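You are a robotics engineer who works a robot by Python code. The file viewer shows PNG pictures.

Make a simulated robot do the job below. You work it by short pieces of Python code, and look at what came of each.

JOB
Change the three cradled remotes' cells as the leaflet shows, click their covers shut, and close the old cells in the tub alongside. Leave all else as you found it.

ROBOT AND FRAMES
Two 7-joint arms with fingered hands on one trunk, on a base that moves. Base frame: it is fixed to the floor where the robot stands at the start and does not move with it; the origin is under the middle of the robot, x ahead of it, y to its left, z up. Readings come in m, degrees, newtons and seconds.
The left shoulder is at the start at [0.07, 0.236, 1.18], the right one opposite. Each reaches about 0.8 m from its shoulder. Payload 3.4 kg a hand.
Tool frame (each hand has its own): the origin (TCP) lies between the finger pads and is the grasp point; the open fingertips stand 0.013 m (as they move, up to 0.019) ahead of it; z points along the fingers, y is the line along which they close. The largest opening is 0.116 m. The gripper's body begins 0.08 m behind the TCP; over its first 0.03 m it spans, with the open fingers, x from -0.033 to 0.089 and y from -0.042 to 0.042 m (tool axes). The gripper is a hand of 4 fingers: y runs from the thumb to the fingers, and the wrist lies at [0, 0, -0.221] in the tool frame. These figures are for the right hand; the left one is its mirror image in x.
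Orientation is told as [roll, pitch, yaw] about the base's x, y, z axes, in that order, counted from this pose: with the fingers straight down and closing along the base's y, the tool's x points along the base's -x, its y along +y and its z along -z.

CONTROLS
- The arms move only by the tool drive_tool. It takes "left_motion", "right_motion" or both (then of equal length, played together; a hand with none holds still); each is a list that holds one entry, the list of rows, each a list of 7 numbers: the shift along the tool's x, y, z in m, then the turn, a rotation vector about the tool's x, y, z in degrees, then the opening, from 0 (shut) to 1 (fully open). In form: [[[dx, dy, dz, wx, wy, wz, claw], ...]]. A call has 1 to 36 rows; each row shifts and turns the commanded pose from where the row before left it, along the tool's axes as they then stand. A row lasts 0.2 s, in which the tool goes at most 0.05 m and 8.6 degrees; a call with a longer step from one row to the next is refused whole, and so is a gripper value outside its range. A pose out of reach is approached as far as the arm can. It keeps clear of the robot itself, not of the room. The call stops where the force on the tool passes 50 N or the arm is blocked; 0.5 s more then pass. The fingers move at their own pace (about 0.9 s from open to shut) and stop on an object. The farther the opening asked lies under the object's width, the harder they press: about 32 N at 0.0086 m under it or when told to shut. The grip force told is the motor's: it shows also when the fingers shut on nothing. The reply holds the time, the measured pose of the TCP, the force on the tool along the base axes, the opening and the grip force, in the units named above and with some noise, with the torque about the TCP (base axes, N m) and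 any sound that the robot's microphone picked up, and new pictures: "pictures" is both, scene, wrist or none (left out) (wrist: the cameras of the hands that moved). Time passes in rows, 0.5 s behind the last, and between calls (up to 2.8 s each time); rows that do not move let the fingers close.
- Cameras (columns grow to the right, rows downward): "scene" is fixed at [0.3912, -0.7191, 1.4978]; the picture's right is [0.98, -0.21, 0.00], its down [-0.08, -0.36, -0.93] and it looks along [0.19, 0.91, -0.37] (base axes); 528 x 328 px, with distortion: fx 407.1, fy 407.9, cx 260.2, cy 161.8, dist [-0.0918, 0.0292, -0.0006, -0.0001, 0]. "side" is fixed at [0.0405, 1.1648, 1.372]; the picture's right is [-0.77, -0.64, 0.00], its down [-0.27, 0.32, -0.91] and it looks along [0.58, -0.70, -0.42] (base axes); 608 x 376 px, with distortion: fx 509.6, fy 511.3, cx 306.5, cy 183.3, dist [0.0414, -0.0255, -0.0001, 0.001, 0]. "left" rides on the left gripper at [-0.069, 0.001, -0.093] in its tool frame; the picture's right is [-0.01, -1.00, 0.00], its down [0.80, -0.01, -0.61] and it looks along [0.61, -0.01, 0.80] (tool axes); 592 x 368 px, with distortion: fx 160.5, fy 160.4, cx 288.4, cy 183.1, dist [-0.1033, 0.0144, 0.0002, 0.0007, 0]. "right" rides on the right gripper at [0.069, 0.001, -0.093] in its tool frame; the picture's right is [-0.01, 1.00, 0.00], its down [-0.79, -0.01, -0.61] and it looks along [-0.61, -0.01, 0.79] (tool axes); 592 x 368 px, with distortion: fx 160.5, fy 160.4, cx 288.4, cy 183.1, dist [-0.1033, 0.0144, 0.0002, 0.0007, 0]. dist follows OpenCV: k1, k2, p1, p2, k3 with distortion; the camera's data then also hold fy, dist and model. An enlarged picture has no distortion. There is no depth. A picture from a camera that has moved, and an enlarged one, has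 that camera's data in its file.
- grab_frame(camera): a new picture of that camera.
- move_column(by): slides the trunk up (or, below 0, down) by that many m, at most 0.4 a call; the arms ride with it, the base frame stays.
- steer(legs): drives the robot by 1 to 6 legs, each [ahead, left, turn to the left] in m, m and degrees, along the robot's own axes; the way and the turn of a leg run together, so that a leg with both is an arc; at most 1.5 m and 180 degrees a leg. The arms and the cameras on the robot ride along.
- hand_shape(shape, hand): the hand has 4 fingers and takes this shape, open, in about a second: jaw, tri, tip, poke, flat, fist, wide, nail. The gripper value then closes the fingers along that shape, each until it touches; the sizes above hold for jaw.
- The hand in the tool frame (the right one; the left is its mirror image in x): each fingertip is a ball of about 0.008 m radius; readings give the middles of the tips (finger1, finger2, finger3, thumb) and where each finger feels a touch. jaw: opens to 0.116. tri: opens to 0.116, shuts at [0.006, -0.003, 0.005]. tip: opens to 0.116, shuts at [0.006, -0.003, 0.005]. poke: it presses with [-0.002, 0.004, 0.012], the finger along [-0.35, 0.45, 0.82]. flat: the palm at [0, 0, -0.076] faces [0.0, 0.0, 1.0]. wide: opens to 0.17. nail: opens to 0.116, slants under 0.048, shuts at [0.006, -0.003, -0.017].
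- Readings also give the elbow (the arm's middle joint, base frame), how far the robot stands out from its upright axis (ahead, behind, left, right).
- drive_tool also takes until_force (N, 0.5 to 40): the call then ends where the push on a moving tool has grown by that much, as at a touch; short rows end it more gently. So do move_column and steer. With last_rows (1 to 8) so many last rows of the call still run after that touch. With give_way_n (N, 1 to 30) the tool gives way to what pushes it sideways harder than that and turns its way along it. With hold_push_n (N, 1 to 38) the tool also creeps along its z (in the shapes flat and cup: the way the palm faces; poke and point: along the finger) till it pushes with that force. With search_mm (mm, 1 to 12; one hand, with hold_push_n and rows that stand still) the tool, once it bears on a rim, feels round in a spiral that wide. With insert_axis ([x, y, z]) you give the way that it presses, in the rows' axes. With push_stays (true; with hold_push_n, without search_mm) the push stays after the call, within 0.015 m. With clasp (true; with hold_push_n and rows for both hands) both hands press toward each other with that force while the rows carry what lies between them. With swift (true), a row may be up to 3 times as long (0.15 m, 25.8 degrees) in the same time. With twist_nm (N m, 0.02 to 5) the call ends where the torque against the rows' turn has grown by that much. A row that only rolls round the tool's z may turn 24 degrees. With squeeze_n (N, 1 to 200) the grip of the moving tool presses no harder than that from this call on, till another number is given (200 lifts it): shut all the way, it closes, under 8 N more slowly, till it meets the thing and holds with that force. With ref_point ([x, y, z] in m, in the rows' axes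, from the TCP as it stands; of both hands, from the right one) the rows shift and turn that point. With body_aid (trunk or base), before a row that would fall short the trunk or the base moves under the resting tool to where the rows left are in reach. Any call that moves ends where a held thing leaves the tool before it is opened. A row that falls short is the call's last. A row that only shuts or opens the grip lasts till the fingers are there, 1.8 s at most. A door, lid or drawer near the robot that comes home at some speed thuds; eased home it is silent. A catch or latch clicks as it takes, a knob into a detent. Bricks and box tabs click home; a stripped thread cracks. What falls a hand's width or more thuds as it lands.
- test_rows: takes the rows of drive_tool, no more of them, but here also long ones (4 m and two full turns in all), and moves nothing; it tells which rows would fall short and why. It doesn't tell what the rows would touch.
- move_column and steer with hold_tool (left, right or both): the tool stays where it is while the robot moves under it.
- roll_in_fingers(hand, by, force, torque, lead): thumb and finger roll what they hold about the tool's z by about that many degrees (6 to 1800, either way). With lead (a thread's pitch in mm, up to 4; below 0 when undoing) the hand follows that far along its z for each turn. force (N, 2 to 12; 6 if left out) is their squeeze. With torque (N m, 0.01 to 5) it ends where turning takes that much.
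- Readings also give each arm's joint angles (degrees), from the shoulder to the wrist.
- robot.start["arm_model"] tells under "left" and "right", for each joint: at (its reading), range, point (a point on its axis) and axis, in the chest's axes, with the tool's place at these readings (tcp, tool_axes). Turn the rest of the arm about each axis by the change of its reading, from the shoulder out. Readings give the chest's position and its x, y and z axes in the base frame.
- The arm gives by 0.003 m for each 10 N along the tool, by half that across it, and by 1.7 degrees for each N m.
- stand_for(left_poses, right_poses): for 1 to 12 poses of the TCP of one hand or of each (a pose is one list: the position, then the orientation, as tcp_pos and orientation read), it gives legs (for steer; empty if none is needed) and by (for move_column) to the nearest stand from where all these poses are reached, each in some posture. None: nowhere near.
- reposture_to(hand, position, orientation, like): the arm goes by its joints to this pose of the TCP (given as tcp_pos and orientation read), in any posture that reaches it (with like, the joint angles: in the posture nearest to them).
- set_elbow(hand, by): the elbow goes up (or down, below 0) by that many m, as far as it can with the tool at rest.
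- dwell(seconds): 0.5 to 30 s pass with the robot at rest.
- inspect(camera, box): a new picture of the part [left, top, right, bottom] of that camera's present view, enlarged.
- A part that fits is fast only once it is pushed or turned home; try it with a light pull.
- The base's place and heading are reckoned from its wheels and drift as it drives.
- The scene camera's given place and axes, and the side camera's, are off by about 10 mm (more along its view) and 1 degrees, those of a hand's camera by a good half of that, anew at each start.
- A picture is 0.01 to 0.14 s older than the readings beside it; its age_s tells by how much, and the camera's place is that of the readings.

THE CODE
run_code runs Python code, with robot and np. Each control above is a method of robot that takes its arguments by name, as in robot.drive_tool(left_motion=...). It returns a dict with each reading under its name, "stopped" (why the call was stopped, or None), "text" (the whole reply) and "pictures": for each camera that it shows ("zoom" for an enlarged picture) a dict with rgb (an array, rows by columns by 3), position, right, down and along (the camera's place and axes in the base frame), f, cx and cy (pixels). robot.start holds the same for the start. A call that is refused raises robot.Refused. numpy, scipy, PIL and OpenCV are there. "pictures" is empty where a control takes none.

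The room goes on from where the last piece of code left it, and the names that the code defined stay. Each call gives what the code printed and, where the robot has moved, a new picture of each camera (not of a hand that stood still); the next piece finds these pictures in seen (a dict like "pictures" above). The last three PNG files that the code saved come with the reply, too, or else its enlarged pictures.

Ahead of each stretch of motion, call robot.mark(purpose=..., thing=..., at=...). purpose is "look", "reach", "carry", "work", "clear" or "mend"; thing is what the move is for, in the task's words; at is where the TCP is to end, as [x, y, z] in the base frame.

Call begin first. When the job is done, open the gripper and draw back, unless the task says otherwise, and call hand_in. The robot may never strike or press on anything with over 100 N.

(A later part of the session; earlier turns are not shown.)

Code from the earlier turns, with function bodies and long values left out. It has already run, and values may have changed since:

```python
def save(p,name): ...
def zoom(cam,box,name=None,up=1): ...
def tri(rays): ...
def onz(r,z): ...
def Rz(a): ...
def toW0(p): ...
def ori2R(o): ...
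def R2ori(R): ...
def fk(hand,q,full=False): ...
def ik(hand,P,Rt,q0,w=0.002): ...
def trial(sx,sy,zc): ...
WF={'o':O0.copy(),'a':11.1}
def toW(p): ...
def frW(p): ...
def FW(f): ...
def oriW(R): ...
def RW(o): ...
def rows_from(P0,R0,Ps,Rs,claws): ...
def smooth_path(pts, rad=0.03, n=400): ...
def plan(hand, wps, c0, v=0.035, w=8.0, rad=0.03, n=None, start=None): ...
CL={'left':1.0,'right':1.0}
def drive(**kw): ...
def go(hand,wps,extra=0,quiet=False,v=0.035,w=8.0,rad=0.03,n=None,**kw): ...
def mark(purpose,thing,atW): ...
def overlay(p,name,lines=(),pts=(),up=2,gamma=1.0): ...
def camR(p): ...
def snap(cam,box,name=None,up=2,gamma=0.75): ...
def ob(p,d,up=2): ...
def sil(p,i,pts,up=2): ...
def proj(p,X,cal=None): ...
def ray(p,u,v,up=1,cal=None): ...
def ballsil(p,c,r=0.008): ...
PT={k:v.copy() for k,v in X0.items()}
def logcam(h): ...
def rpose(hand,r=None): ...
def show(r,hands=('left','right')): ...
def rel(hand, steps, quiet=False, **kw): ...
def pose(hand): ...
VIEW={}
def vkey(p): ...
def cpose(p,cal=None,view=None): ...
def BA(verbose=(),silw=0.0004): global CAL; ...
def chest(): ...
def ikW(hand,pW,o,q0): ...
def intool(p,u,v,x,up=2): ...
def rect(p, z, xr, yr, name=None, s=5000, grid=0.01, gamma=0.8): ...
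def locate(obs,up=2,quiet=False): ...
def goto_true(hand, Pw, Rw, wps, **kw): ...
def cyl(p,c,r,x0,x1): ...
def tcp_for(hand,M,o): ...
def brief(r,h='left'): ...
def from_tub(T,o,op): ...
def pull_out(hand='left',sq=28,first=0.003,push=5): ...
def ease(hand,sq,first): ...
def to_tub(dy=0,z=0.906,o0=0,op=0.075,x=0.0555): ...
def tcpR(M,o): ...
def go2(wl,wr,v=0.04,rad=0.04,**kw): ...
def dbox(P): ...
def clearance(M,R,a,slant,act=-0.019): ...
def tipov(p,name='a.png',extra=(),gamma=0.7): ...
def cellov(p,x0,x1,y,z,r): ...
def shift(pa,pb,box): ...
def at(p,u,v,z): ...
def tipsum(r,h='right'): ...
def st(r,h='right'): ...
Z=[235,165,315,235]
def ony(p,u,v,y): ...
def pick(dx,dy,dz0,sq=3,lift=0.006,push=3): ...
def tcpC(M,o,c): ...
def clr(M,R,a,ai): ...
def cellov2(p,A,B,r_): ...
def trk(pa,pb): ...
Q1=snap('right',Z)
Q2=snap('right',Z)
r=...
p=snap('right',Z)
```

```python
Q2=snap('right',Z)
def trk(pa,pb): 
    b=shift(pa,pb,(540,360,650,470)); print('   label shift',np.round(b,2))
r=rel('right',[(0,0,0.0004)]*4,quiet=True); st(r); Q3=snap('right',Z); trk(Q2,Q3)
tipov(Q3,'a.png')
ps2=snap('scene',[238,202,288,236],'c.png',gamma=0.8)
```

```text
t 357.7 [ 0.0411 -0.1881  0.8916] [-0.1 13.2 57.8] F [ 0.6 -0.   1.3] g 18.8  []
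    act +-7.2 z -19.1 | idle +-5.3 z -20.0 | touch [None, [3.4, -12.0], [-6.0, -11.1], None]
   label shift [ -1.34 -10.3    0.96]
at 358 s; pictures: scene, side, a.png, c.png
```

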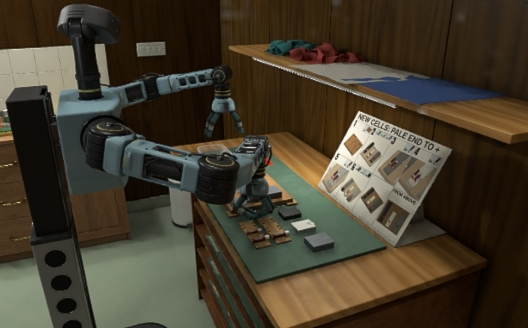

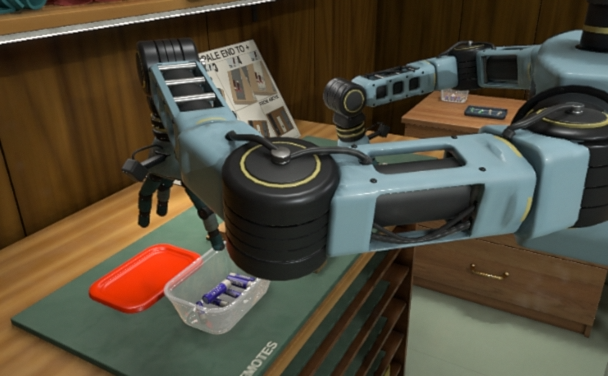

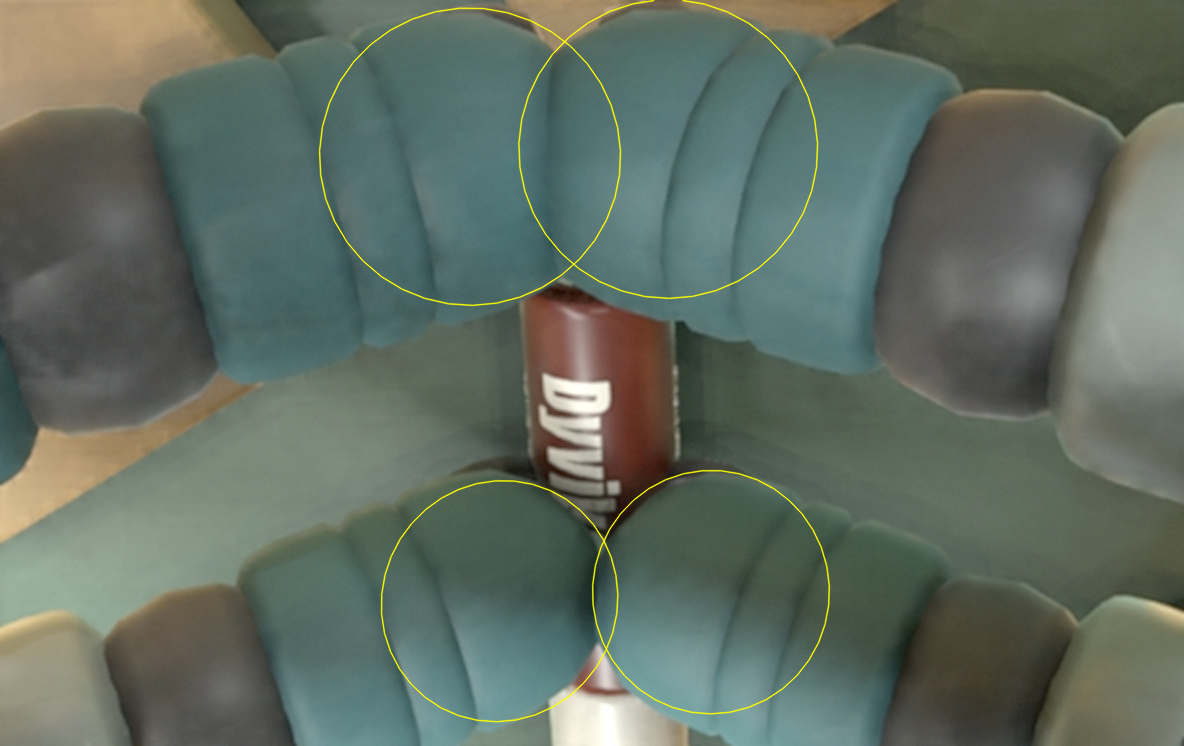

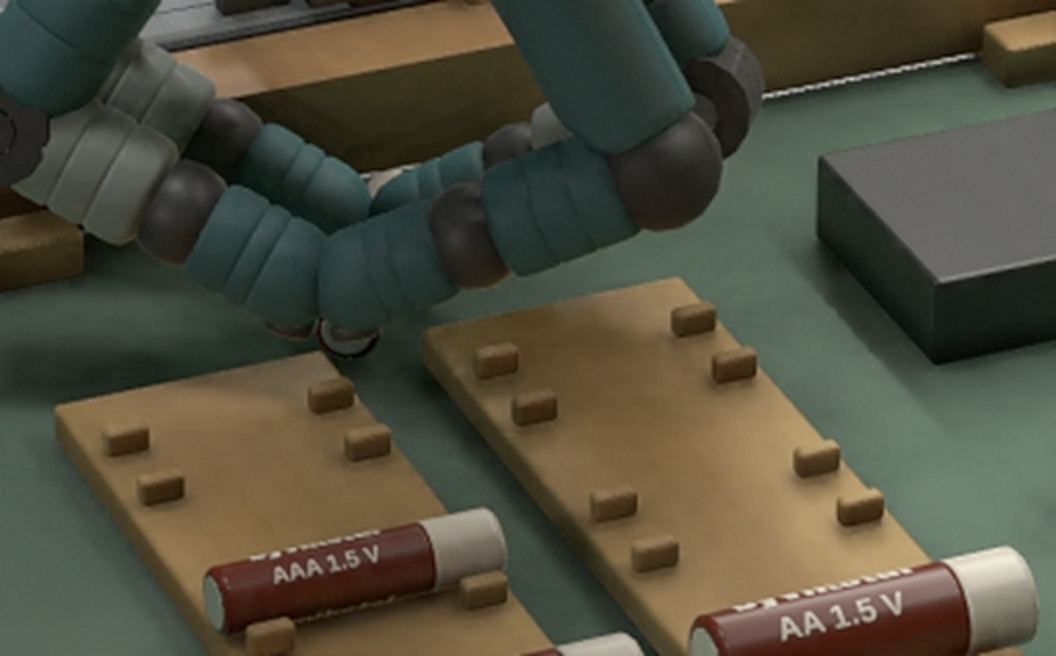

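```python
r=rel('right',[(0,0,0.0004)]*3+[(0,0,0.001),(0,0,0.002)],quiet=True); st(r); Q4=snap('right',Z); trk(Q3,Q4)
tipov(Q4,'a.png')
ps2=snap('scene',[238,202,288,236],'c.png',gamma=0.8)
```

```text
t 359.1 [ 0.041  -0.1876  0.8951] [-0.1 13.2 57.7] F [-0.4  0.2 -0.7] g 20.7  []
    act +-7.2 z -19.1 | idle +-5.1 z -19.8 | touch [None, [3.8, -10.5], [-5.7, -10.6], None]
   label shift [-2.23 -1.23  0.99]
at 359 s; pictures: scene, right, side, a.png, c.png
```

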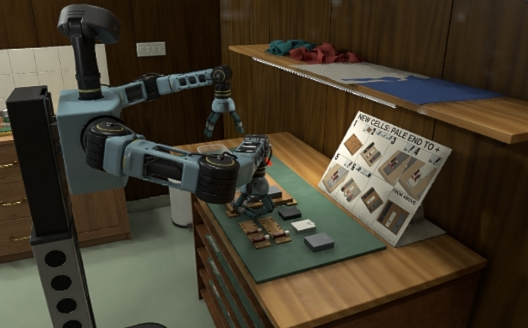

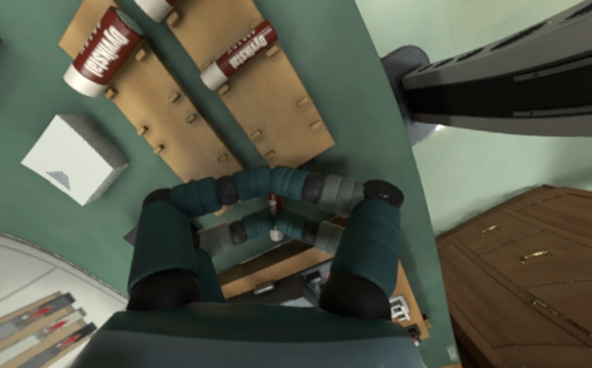

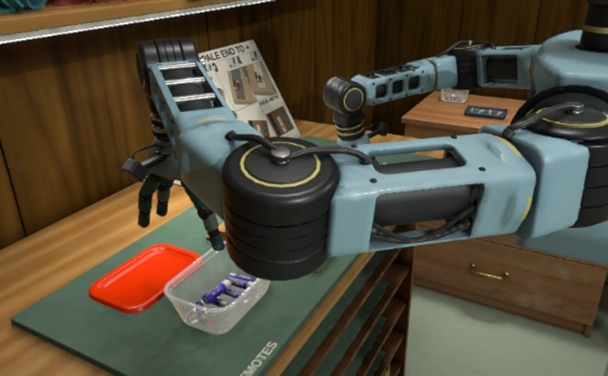

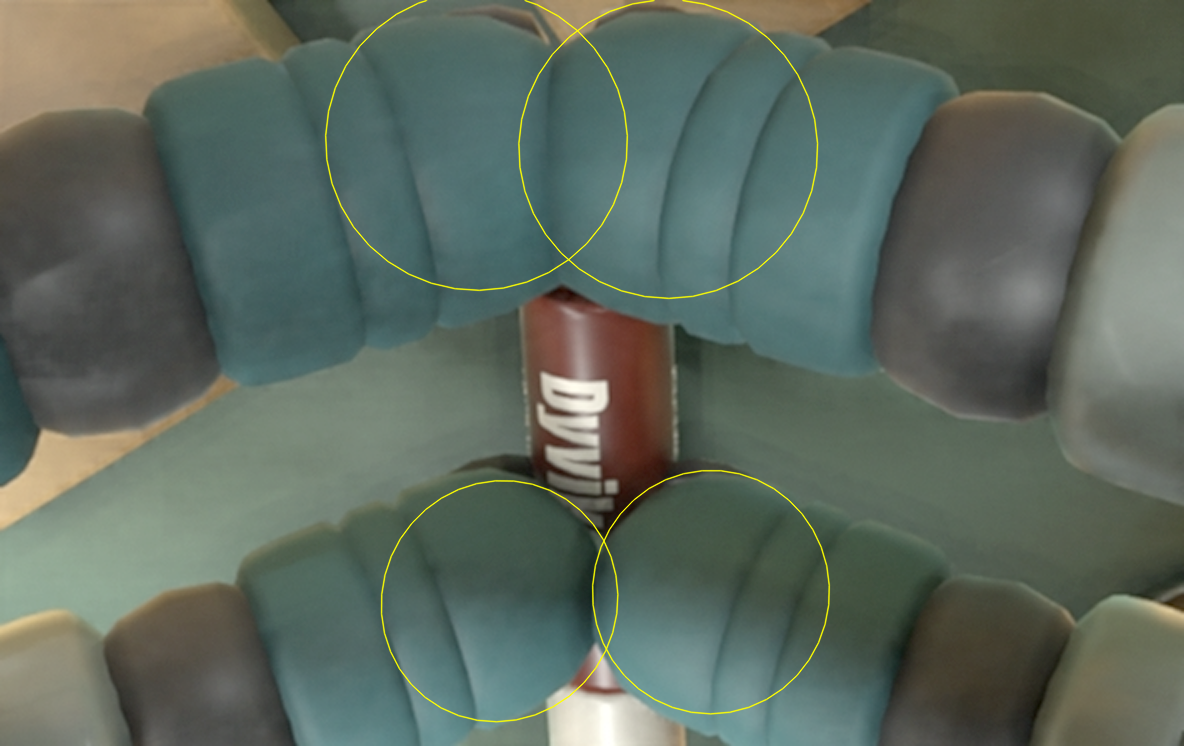

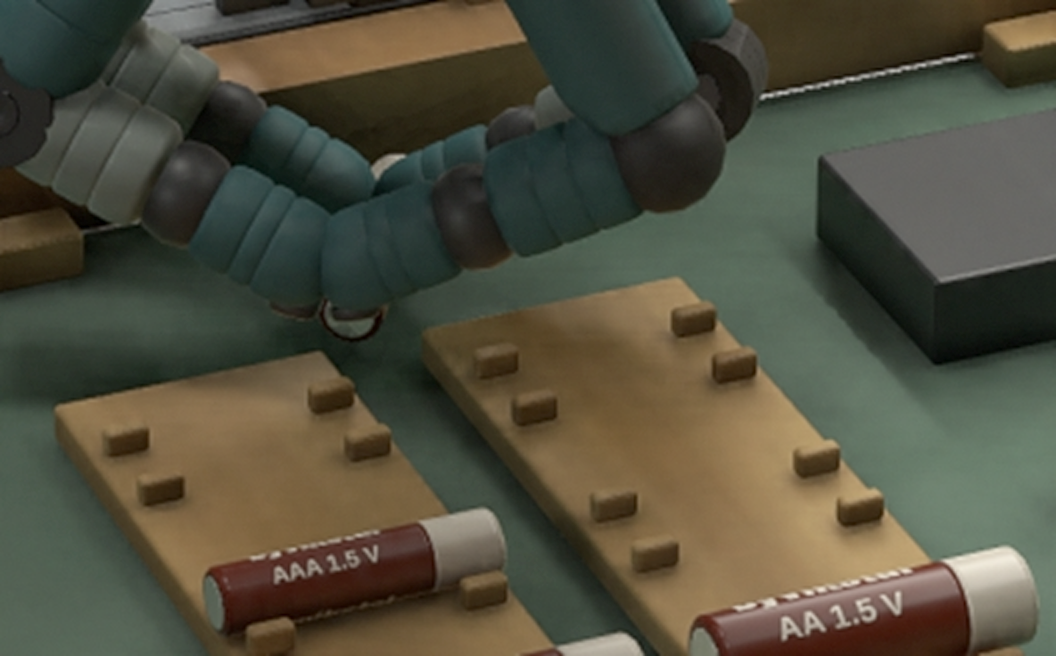

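```python
cin=[-0.0183,0,-0.0112]; oI=[0,13,0]
Th=tcpC([0.0294,-0.0104,0.935],oI,cin); print(Th)
mark('carry','new AAA cell to the fan remote',Th)
r=go('right',[([0.035,-0.187,0.928],[0,13,52],0),([0.013,-0.10,0.932],[0,13,18],0),(Th+[0,-0.01,0.002],oI,0),(Th,oI,0)],v=0.022,w=7,rad=0.015,quiet=True); st(r); Q5=snap('right',Z); trk(Q4,Q5)
p=snap('right',[205,115,365,235]); Q5w=p
ex=cellov(p,0.0074,0.0518,-0.0104,0.9228,0.00525)
overlay(p,'a.png',lines=ex,pts=[proj(p,PT['fan_'+k])[0] for k in ('bl','br','pl','pr','wnl','wnr')],gamma=0.8)
print({k:((proj(p,PT['fan_'+k])[0]+0.5)*2-0.5).round(0) for k in ('bl','br','pl','pr','wnl','wnr')})
pl=snap('left',[250,245,275,270],'b.png',gamma=0.8)
ps=snap('scene',[212,170,252,200],'c.png',gamma=0.8)
```

```text
[ 0.009  -0.0104  0.9282]
t 362.0 [ 0.0082 -0.0097  0.9294] [-0.  13.   0.2] F [ 0.1 -0.2 -0.2] g 20.0  []
    act +-6.8 z -19.3 | idle +-5.1 z -19.8 | touch [None, [3.9, -12.3], [-6.3, -10.2], None]
   label shift [ 0.54 -4.76  0.86]
{'bl': array([773., 750.]), 'br': array([466., 753.]), 'pl': array([786., 315.]), 'pr': array([443., 320.]), 'wnl': array([765., 376.]), 'wnr': array([463., 380.])}
at 362 s; pictures: scene, right, side, a.png, b.png, c.png
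```

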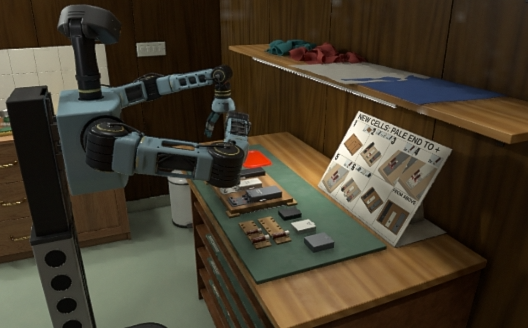

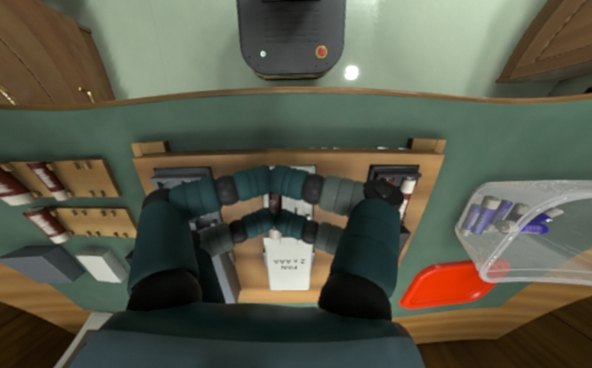

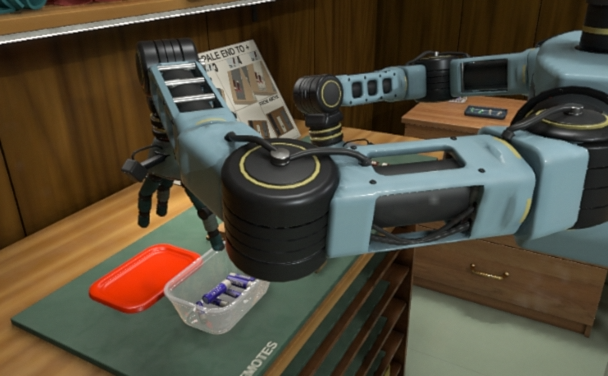

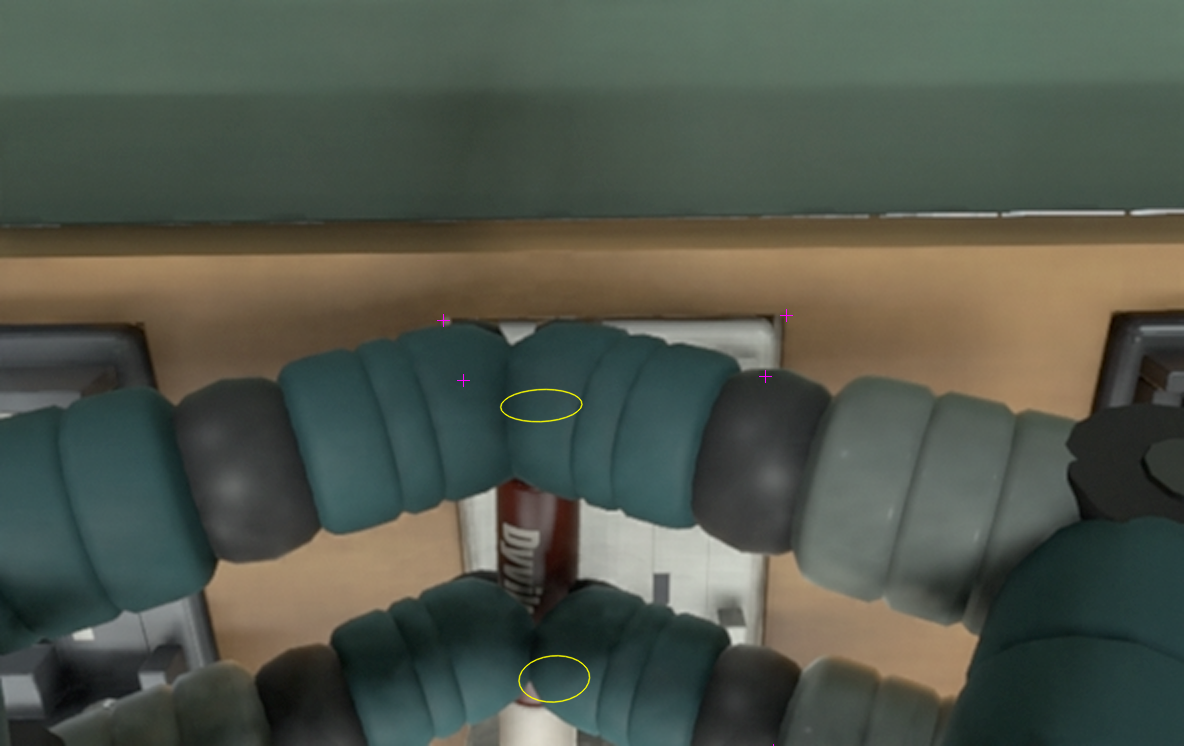

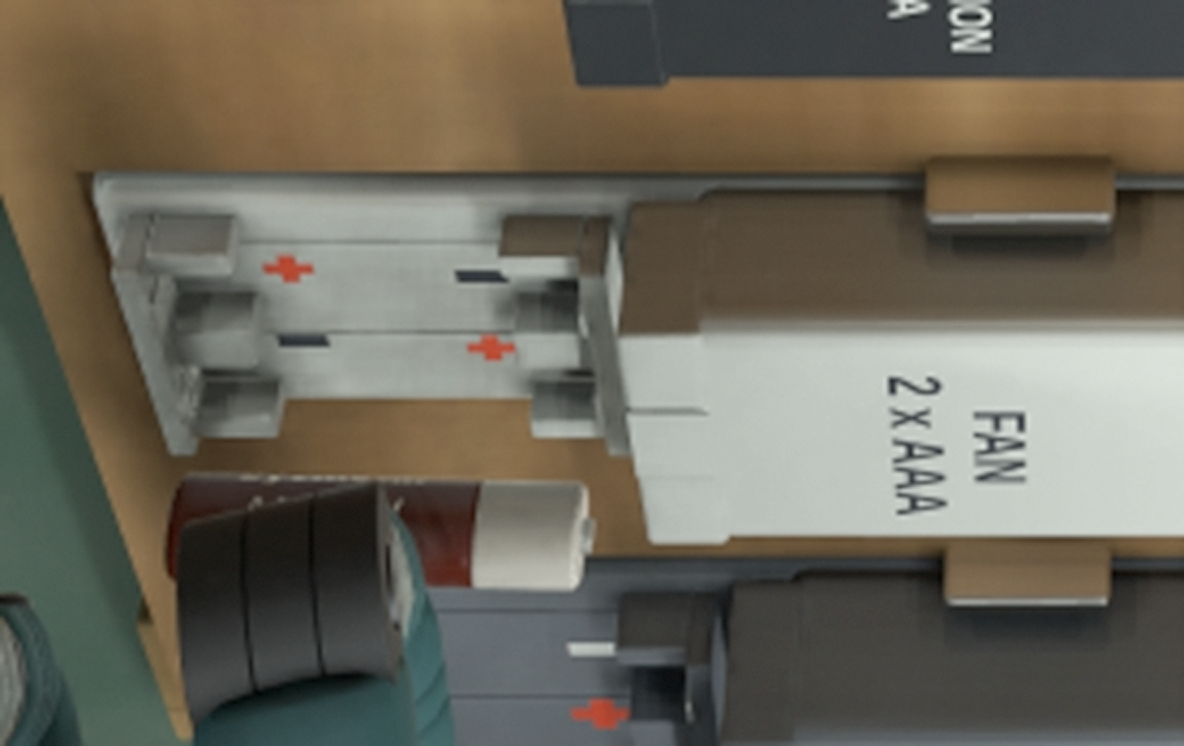

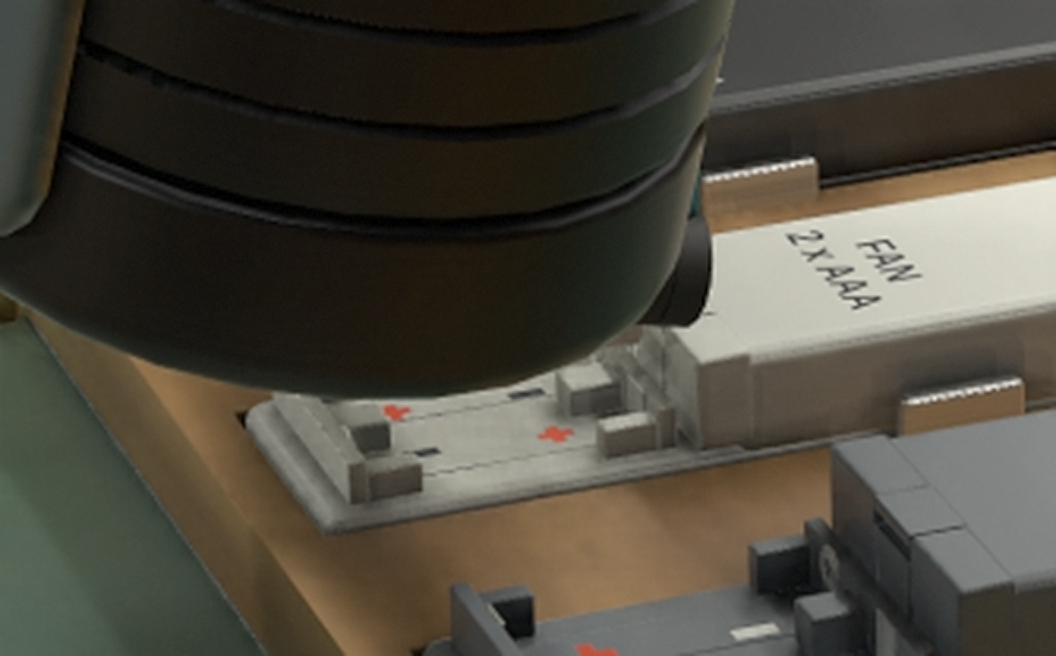

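```python
Pw,Rw=locate([(Q5w,{'fan_pl':(784,315),'fan_pr':(445,319)})])
print('cell y at ends (right cam):',at(Q5w,538,500,0.9368),at(Q5w,537,725,0.9368))
yc=-0.0103
print('nub',ony(pl,595,536,yc),'face',ony(pl,582,536,yc),'minus',ony(pl,180,528,yc))
print('far wall inner',at(pl,580,275,0.9233),at(pl,607,452,0.9233),'near inner',at(pl,143,270,0.9233),at(pl,194,450,0.9233),'body',at(pl,620,337,0.9316),at(pl,650,541,0.9316))
```

```text
shift mm [-0.31  0.02  1.1 ] rot [-0.    0.    0.01] res [ 0.2 -0.1 -0.2  0.1] 
 true tcp [ 0.0075 -0.0098  0.931 ] ori [-0.08 13.08  0.18]
cell y at ends (right cam): [ 0.014  -0.0101  0.9368] [ 0.0489 -0.0118  0.9368]
nub [ 0.055  -0.0103  0.9385] face [ 0.0536 -0.0103  0.9385] minus [ 0.0106 -0.0103  0.9377]
far wall inner [0.0537 0.0152 0.9233] [ 0.0533 -0.0232  0.9233] near inner [0.0078 0.016  0.9233] [ 0.0069 -0.0228  0.9233] body [0.0592 0.0183 0.9316] [ 0.0588 -0.0264  0.9316]
at 362 s; pictures: none, as the robot has not moved
```

```python
p=snap('right',[245,175,310,250]); VIEW[vkey(p)]=VIEW[Q5w['vk']]
zc=0.9375; L=[]
for sg in (1,-1): L.append(proj(p,np.array([frW([x,-0.0104+sg*0.00525,zc]) for x in (0.0074,0.0518)])))
L+=cellov(p,0.0074,0.0074+0.0315,-0.0104,zc,0.00525)+cellov(p,0.0504,0.0504,-0.0104,zc,0.00525)
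overlay(p,'a.png',lines=L,gamma=0.6)
```

```text
at 362 s; pictures: a.png
```

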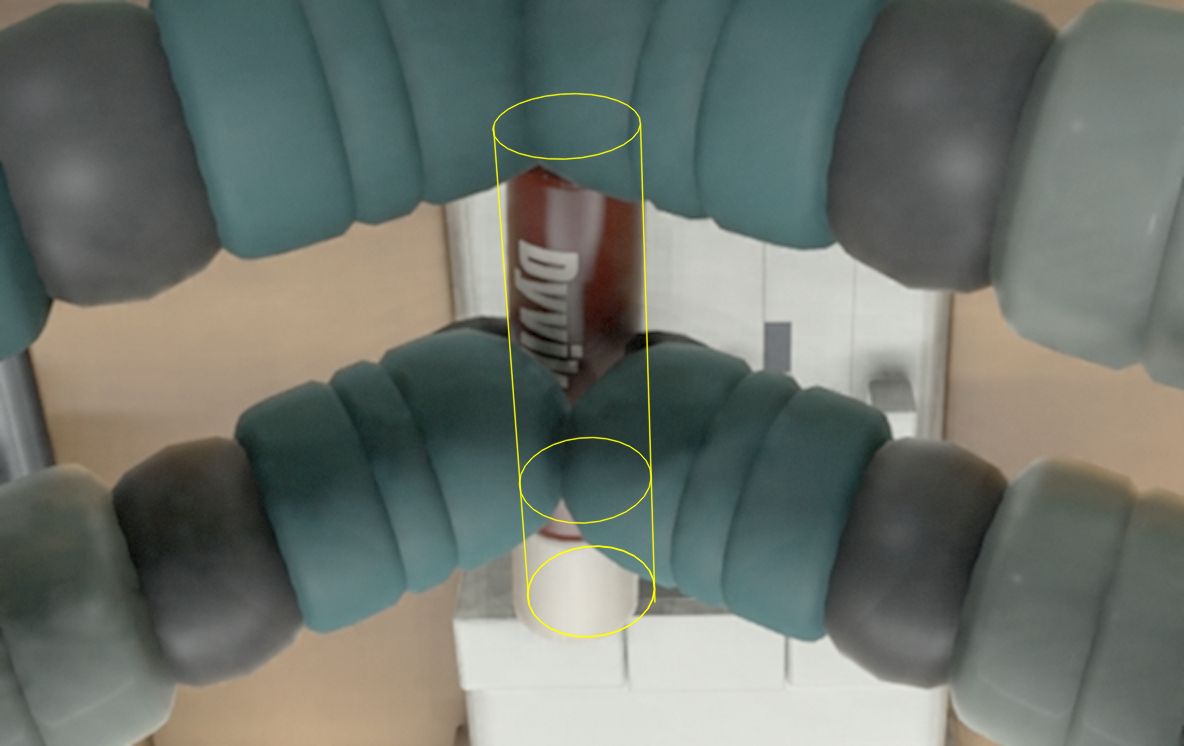

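```python
locate([(pl,{'fan_bl':(620,337),'fan_br':(650,541),'fan_wnl':(112,270),'fan_wnr':(168,453),'fan_pl':(78,173),'tv_br':(577,85)})])
print('nub',ony(pl,595,536,-0.0116),'face',ony(pl,582,536,-0.0116),'minus',ony(pl,180,528,-0.0100))
print('far wall inner',at(pl,580,275,0.9233),at(pl,607,452,0.9233),'near inner',at(pl,143,270,0.9233),at(pl,194,450,0.9233))
L=cellov(pl,0.0074,0.0504,-0.0108,0.937,0.00525)+cellov(pl,0.0074,0.0504,-0.0104,0.9228,0.00525)
overlay(pl,'b.png',lines=L,gamma=0.8)
```

```text
shift mm [-1.13  0.14 -0.35] rot [ 0.19 -0.01 -0.04] res [-1.5 -0.6  0.4 -0.4 -0.8  0.8  1.8  0.1 -0.9 -1.5  1.1  1.5] 
 true tcp [0.1086 0.2899 1.0224] ori [-0.15  0.02 89.94]
nub [ 0.0534 -0.0116  0.9363] face [ 0.052  -0.0116  0.9363] minus [ 0.0092 -0.01    0.9362]
far wall inner [0.0528 0.0181 0.9233] [ 0.0524 -0.0197  0.9233] near inner [0.0072 0.019  0.9233] [ 0.0064 -0.0193  0.9233]
at 362 s; pictures: b.png
```

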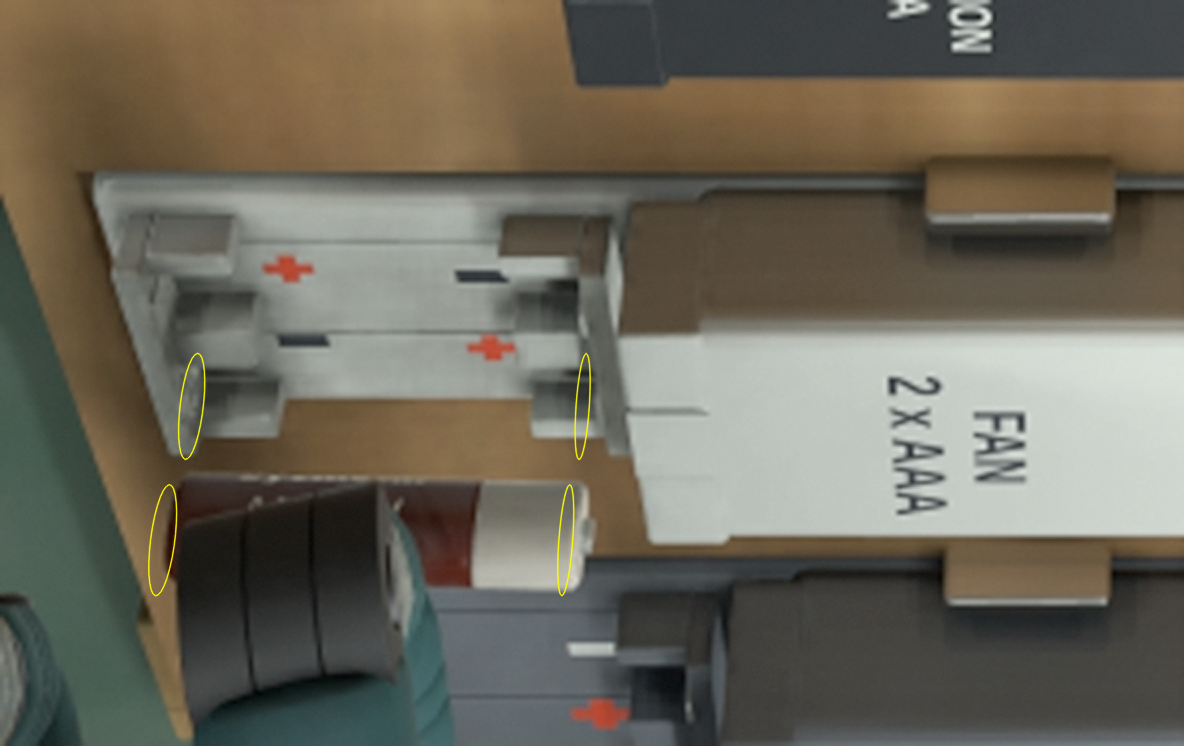

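```python
def insert(dx,dy,dyaw,depth,c,uf=9,first=0.003):
    P,R=pose('right'); Pw=toW(P); Rw=Rz(WF['a']).T@R; C=Pw+Rw@np.array(c)
    dR=Rz(np.radians(dyaw)); R2=dR@Rw; P2=C+[dx,dy,0]-R2@np.array(c)
    Ps=[(Pw+P2)/2-[0,0,first/2],P2-[0,0,first]]; Rs=[Rz(np.radians(dyaw/2))@Rw,R2]
    n=int(np.ceil((depth-first)/0.0018))
    for i in range(1,n+1): Ps.append(P2-[0,0,first+(depth-first)*i/n]); Rs.append(R2)
    rows=rows_from(P,R,[frW(x) for x in Ps],[Rz(WF['a'])@x for x in Rs],[CL['right']]*len(Ps))
    r=drive(right_motion=[rows],until_force=uf); st(r); return r
print(Rz(np.radians(90)).round(2), WF)
```

```text
[[ 1.   -0.03  0.  ]
 [ 0.03  1.    0.  ]
 [ 0.    0.    1.  ]] {'o': array([0.5167, 0.4709, 0.    ]), 'a': 10.9}
at 362 s; pictures: none, as the robot has not moved
```

```python
def insert(dx,dy,dyaw,depth,c,uf=9,first=0.003):
    P,R=pose('right'); Pw=toW(P); Rw=Rz(WF['a']).T@R; C=Pw+Rw@np.array(c)
    R2=Rz(dyaw)@Rw; P2=C+[dx,dy,0]-R2@np.array(c)
    Ps=[(Pw+P2)/2-[0,0,first/2],P2-[0,0,first]]; Rs=[Rz(dyaw/2)@Rw,R2]
    n=int(np.ceil((depth-first)/0.0018))
    for i in range(1,n+1): Ps.append(P2-[0,0,first+(depth-first)*i/n]); Rs.append(R2)
    rows=rows_from(P,R,[frW(x) for x in Ps],[Rz(WF['a'])@x for x in Rs],[CL['right']]*len(Ps))
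    r=drive(right_motion=[rows],until_force=uf); st(r); return r
mark('work','new AAA cell in the fan remote',[0.006,-0.0102,0.916])
r=insert(-0.0017,0.0005,2.2,0.016,cin,uf=8)
Q6=snap('right',Z); tipov(Q6,'a.png',gamma=0.6)
pl=snap('left',[250,245,275,270],'b.png',gamma=0.8)
```

```text
t 364.5 [ 0.0063 -0.0109  0.9154] [-0.  12.9  2.5] F [-3.6 -2.5  6.1] g 19.1  ['heard: snap']
    act +-7.9 z -19.3 | idle +-5.1 z -19.8 | touch [None, [4.3, -12.4], [-7.0, -10.2], None]
at 364 s; pictures: scene, right, side, a.png, b.png
```

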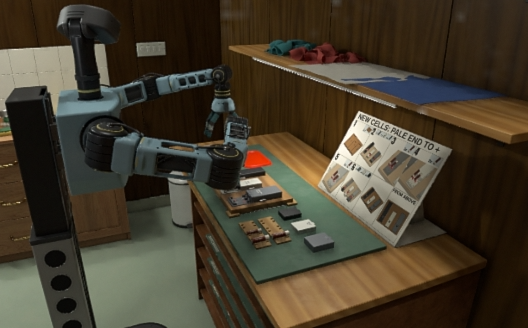

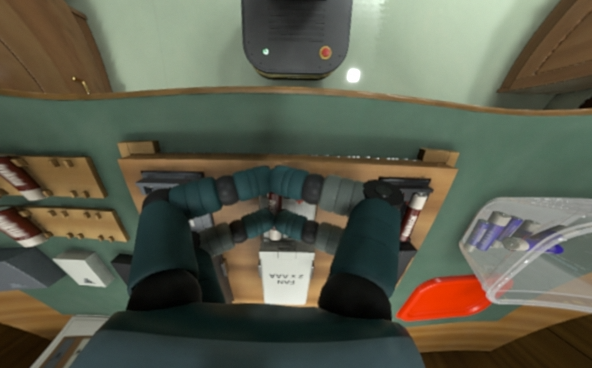

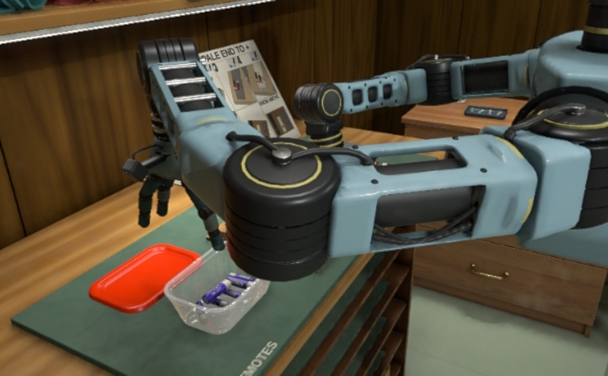

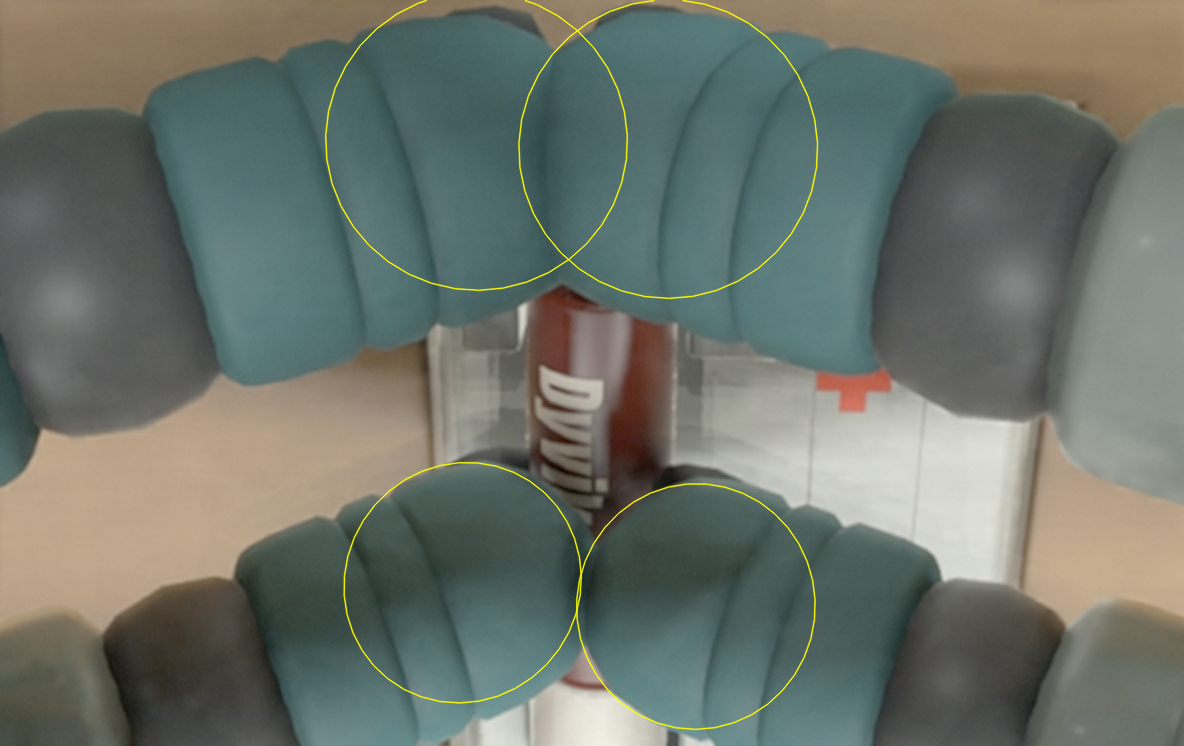

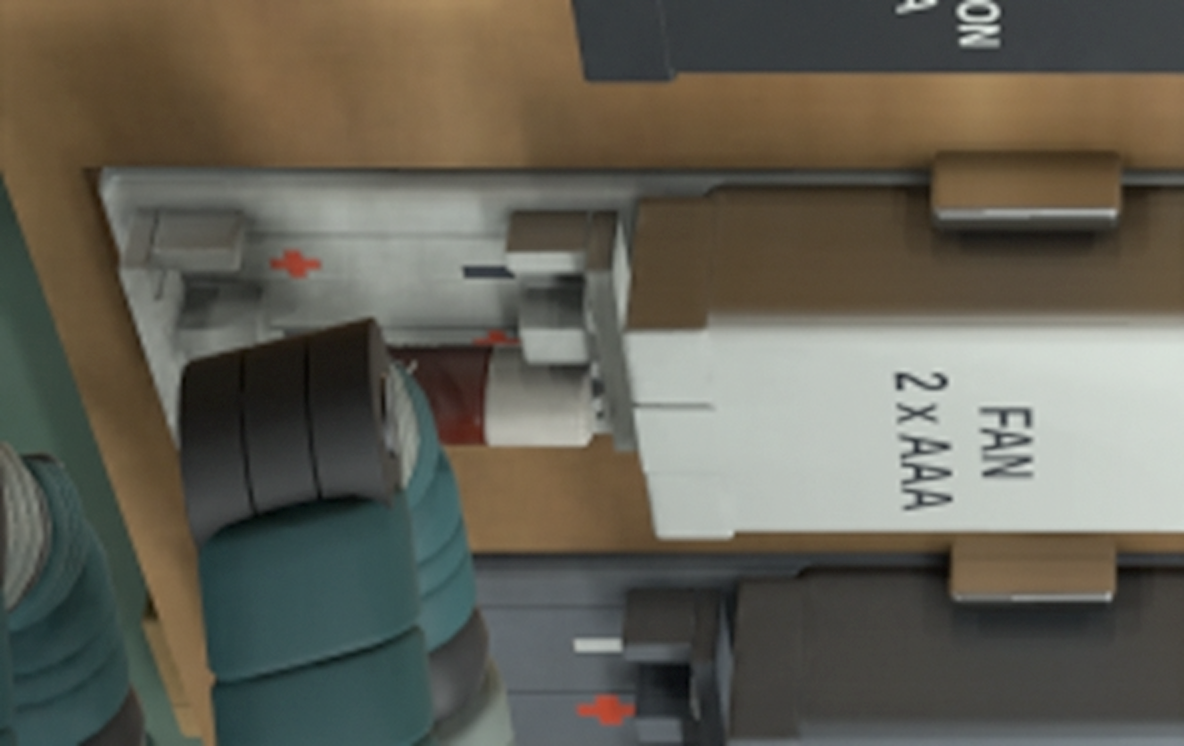

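```python
mark('clear','new AAA cell in the fan remote',[0.007,-0.011,0.94])
r=rel('right',[(0,0,0.001,0.1),(0,0,0.001,0.1)],quiet=True,squeeze_n=3); st(r)
mark('reach','new AAA cell',[0.030,-0.2609,0.889])
q=toW(pose('right')[0])
r=go('right',[([q[0],q[1],0.942],[0,11,0],0.1),([0.028,-0.22,0.945],-150,0.1),([0.0295,-0.2609,0.93],-180,0.1),([0.0295,-0.2609,0.90],-180,0.1)],v=0.035,rad=0.02,quiet=True); st(r)
p=snap('right',[205,115,365,235]); 
ex=cellov(p,-0.008,0.0355,-0.2609,0.9044,0.00525)
tipov(p,'a.png',ex)
pl=snap('left',[235,240,300,310],'b.png',gamma=0.6)
```

```text
t 365.4 [ 0.0081 -0.0097  0.914 ] [-0.1 12.9  2.5] F [-0.3 -0.5 -0.3] g 0.1  []
    act +-14.1 z -17.2 | idle +-13.2 z -16.5 | touch [None, None, None, None]
t 371.2 [ 0.0276 -0.2632  0.9005] [ -0.3  -0.  179.8] F [-1.  -0.  -0.8] g 0.1  []
    act +-13.5 z -16.9 | idle +-14.1 z -16.4 | touch [None, None, None, None]
at 371 s; pictures: scene, right, side, a.png, b.png
```

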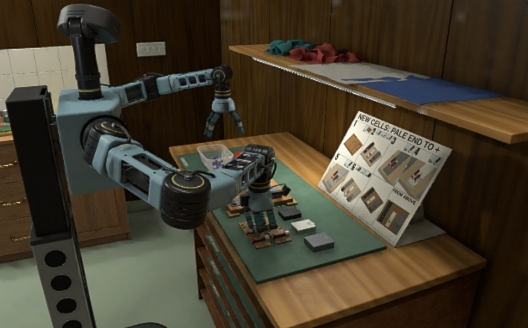

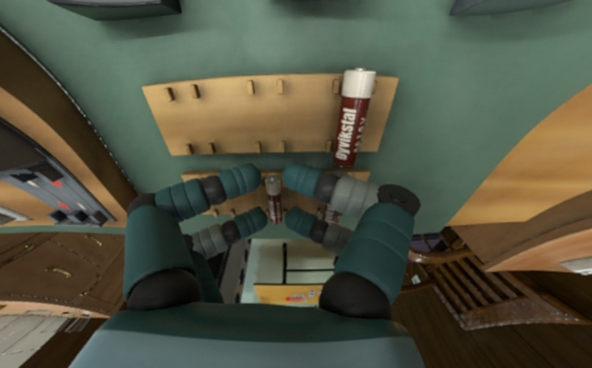

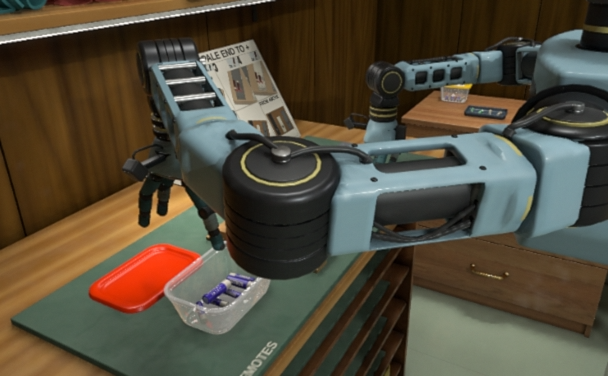

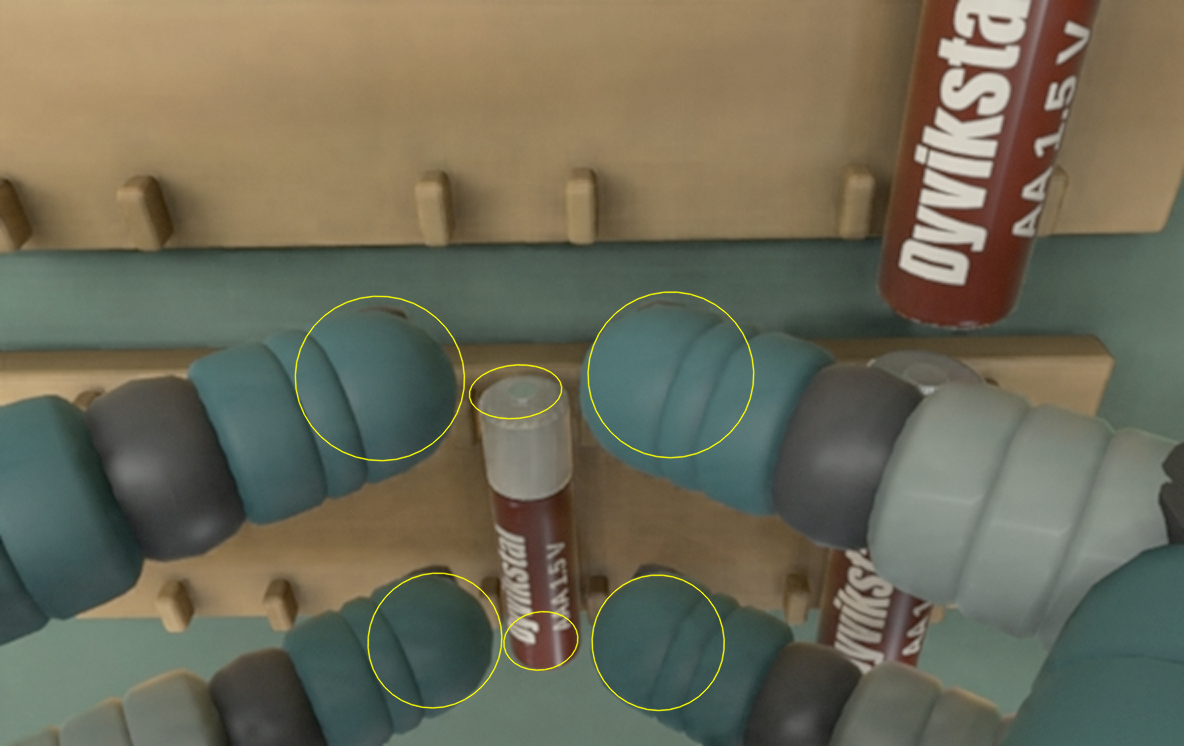

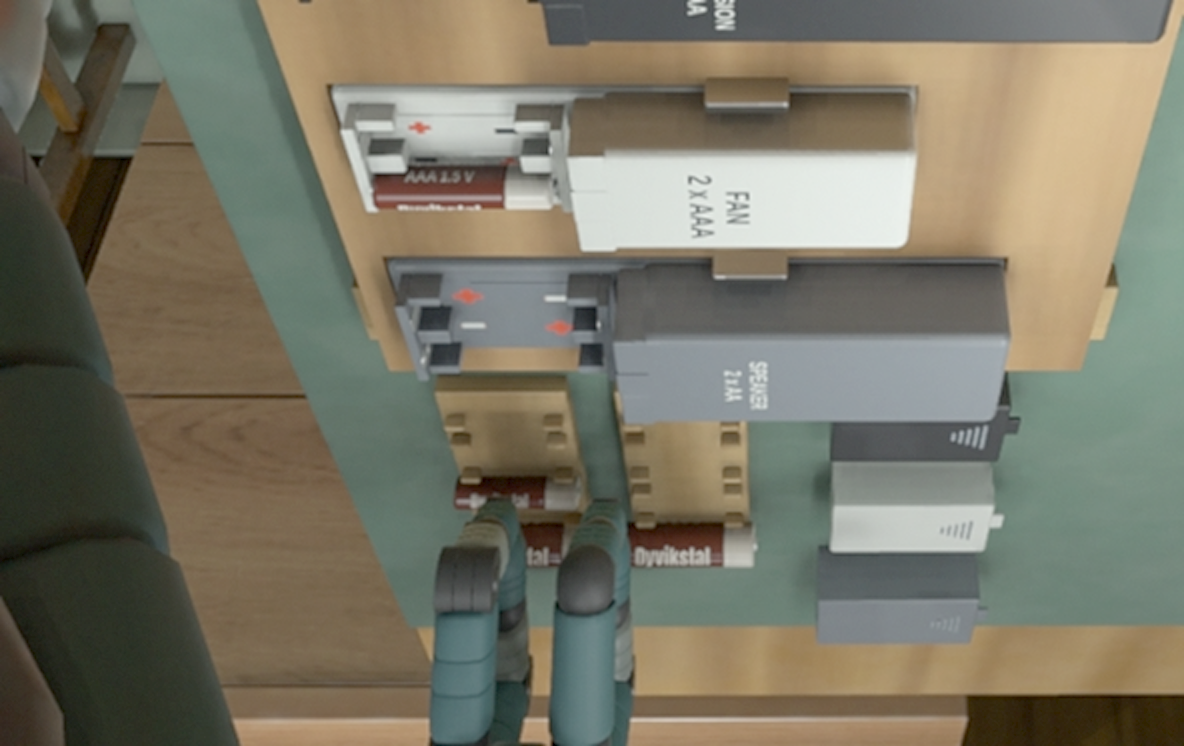

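```python
e=at(p,524,400,0.9044); T=toW(p['P']); print(e,T,'plate edge',at(p,510,241,0.8992),'chock end',at(p,437,245,0.902))
oP=[0,2.5,-180]; M=np.array([e[0]-0.0435+0.0178,e[1],0.9067]); Tn=tcpC(M,oP,[-0.019,0,-0.0172]); print(Tn)
r=goto_true('right',T,Rz(WF['a']).T@p['R'],[(Tn+[0,0,0.004],oP,0.1)],v=0.004,w=1.5,quiet=True); st(r)
r=rel('right',[(0,0,-0.002)]*5,quiet=True,until_force=6); st(r)
Q0=snap('right',Z); tipov(Q0,'b.png')
r=rel('right',[(0,0,0,0),(0,0,0,0)],quiet=True,squeeze_n=3,hold_push_n=3); st(r); Q1=snap('right',Z)
mark('carry','new AAA cell to the fan remote',[0.015,0.006,0.922])
r=rel('right',[(0,0,0.006)],quiet=True); st(r); Q2=snap('right',Z); 
def trk(pa,pb): 
    b=shift(pa,pb,(560,420,670,640)); print('   label shift',np.round(b,2))
trk(Q1,Q2); tipov(Q2,'a.png')
```

```text
[ 0.0341 -0.2618  0.9044] [ 0.0264 -0.2631  0.9003] plate edge [ 0.0516 -0.2612  0.8992] chock end [ 0.0527 -0.2539  0.902 ]
[ 0.0281 -0.2618  0.8903]
t 372.5 [ 0.0293 -0.2609  0.8941] [   0.2    2.4 -179.6] F [-0.1  0.5 -0.3] g 0.1  []
    act +-13.5 z -16.9 | idle +-14.1 z -16.4 | touch [None, None, None, None]
t 374.1 [ 0.0301 -0.2619  0.8905] [   0.2    2.2 -179.6] F [-0.2  0.1  2. ] g 0.0 stopped in row 5 (right hand): the force on the tool changed []
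    act +-12.8 z -17.9 | idle +-14.1 z -16.4 | touch [None, [10.1, -8.8], [-11.3, -8.7], None]
t 375.1 [ 0.0301 -0.2618  0.8907] [   0.2    2.3 -179.6] F [0.8 1.2 0.9] g 2.6  []
    act +-10.5 z -17.8 | idle +-7.5 z -18.4 | touch [None, [5.0, -15.9], [-5.5, -14.9], None]
t 375.9 [ 0.0302 -0.2615  0.8954] [   0.3    2.5 -179.6] F [1.  0.1 0.3] g 3.1  []
    act +-10.9 z -17.1 | idle +-7.5 z -18.4 | touch [None, [4.9, -14.9], [-4.7, -14.7], None]
   label shift [ 1.22 -5.33  0.98]
at 376 s; pictures: scene, right, side, b.png, a.png
```

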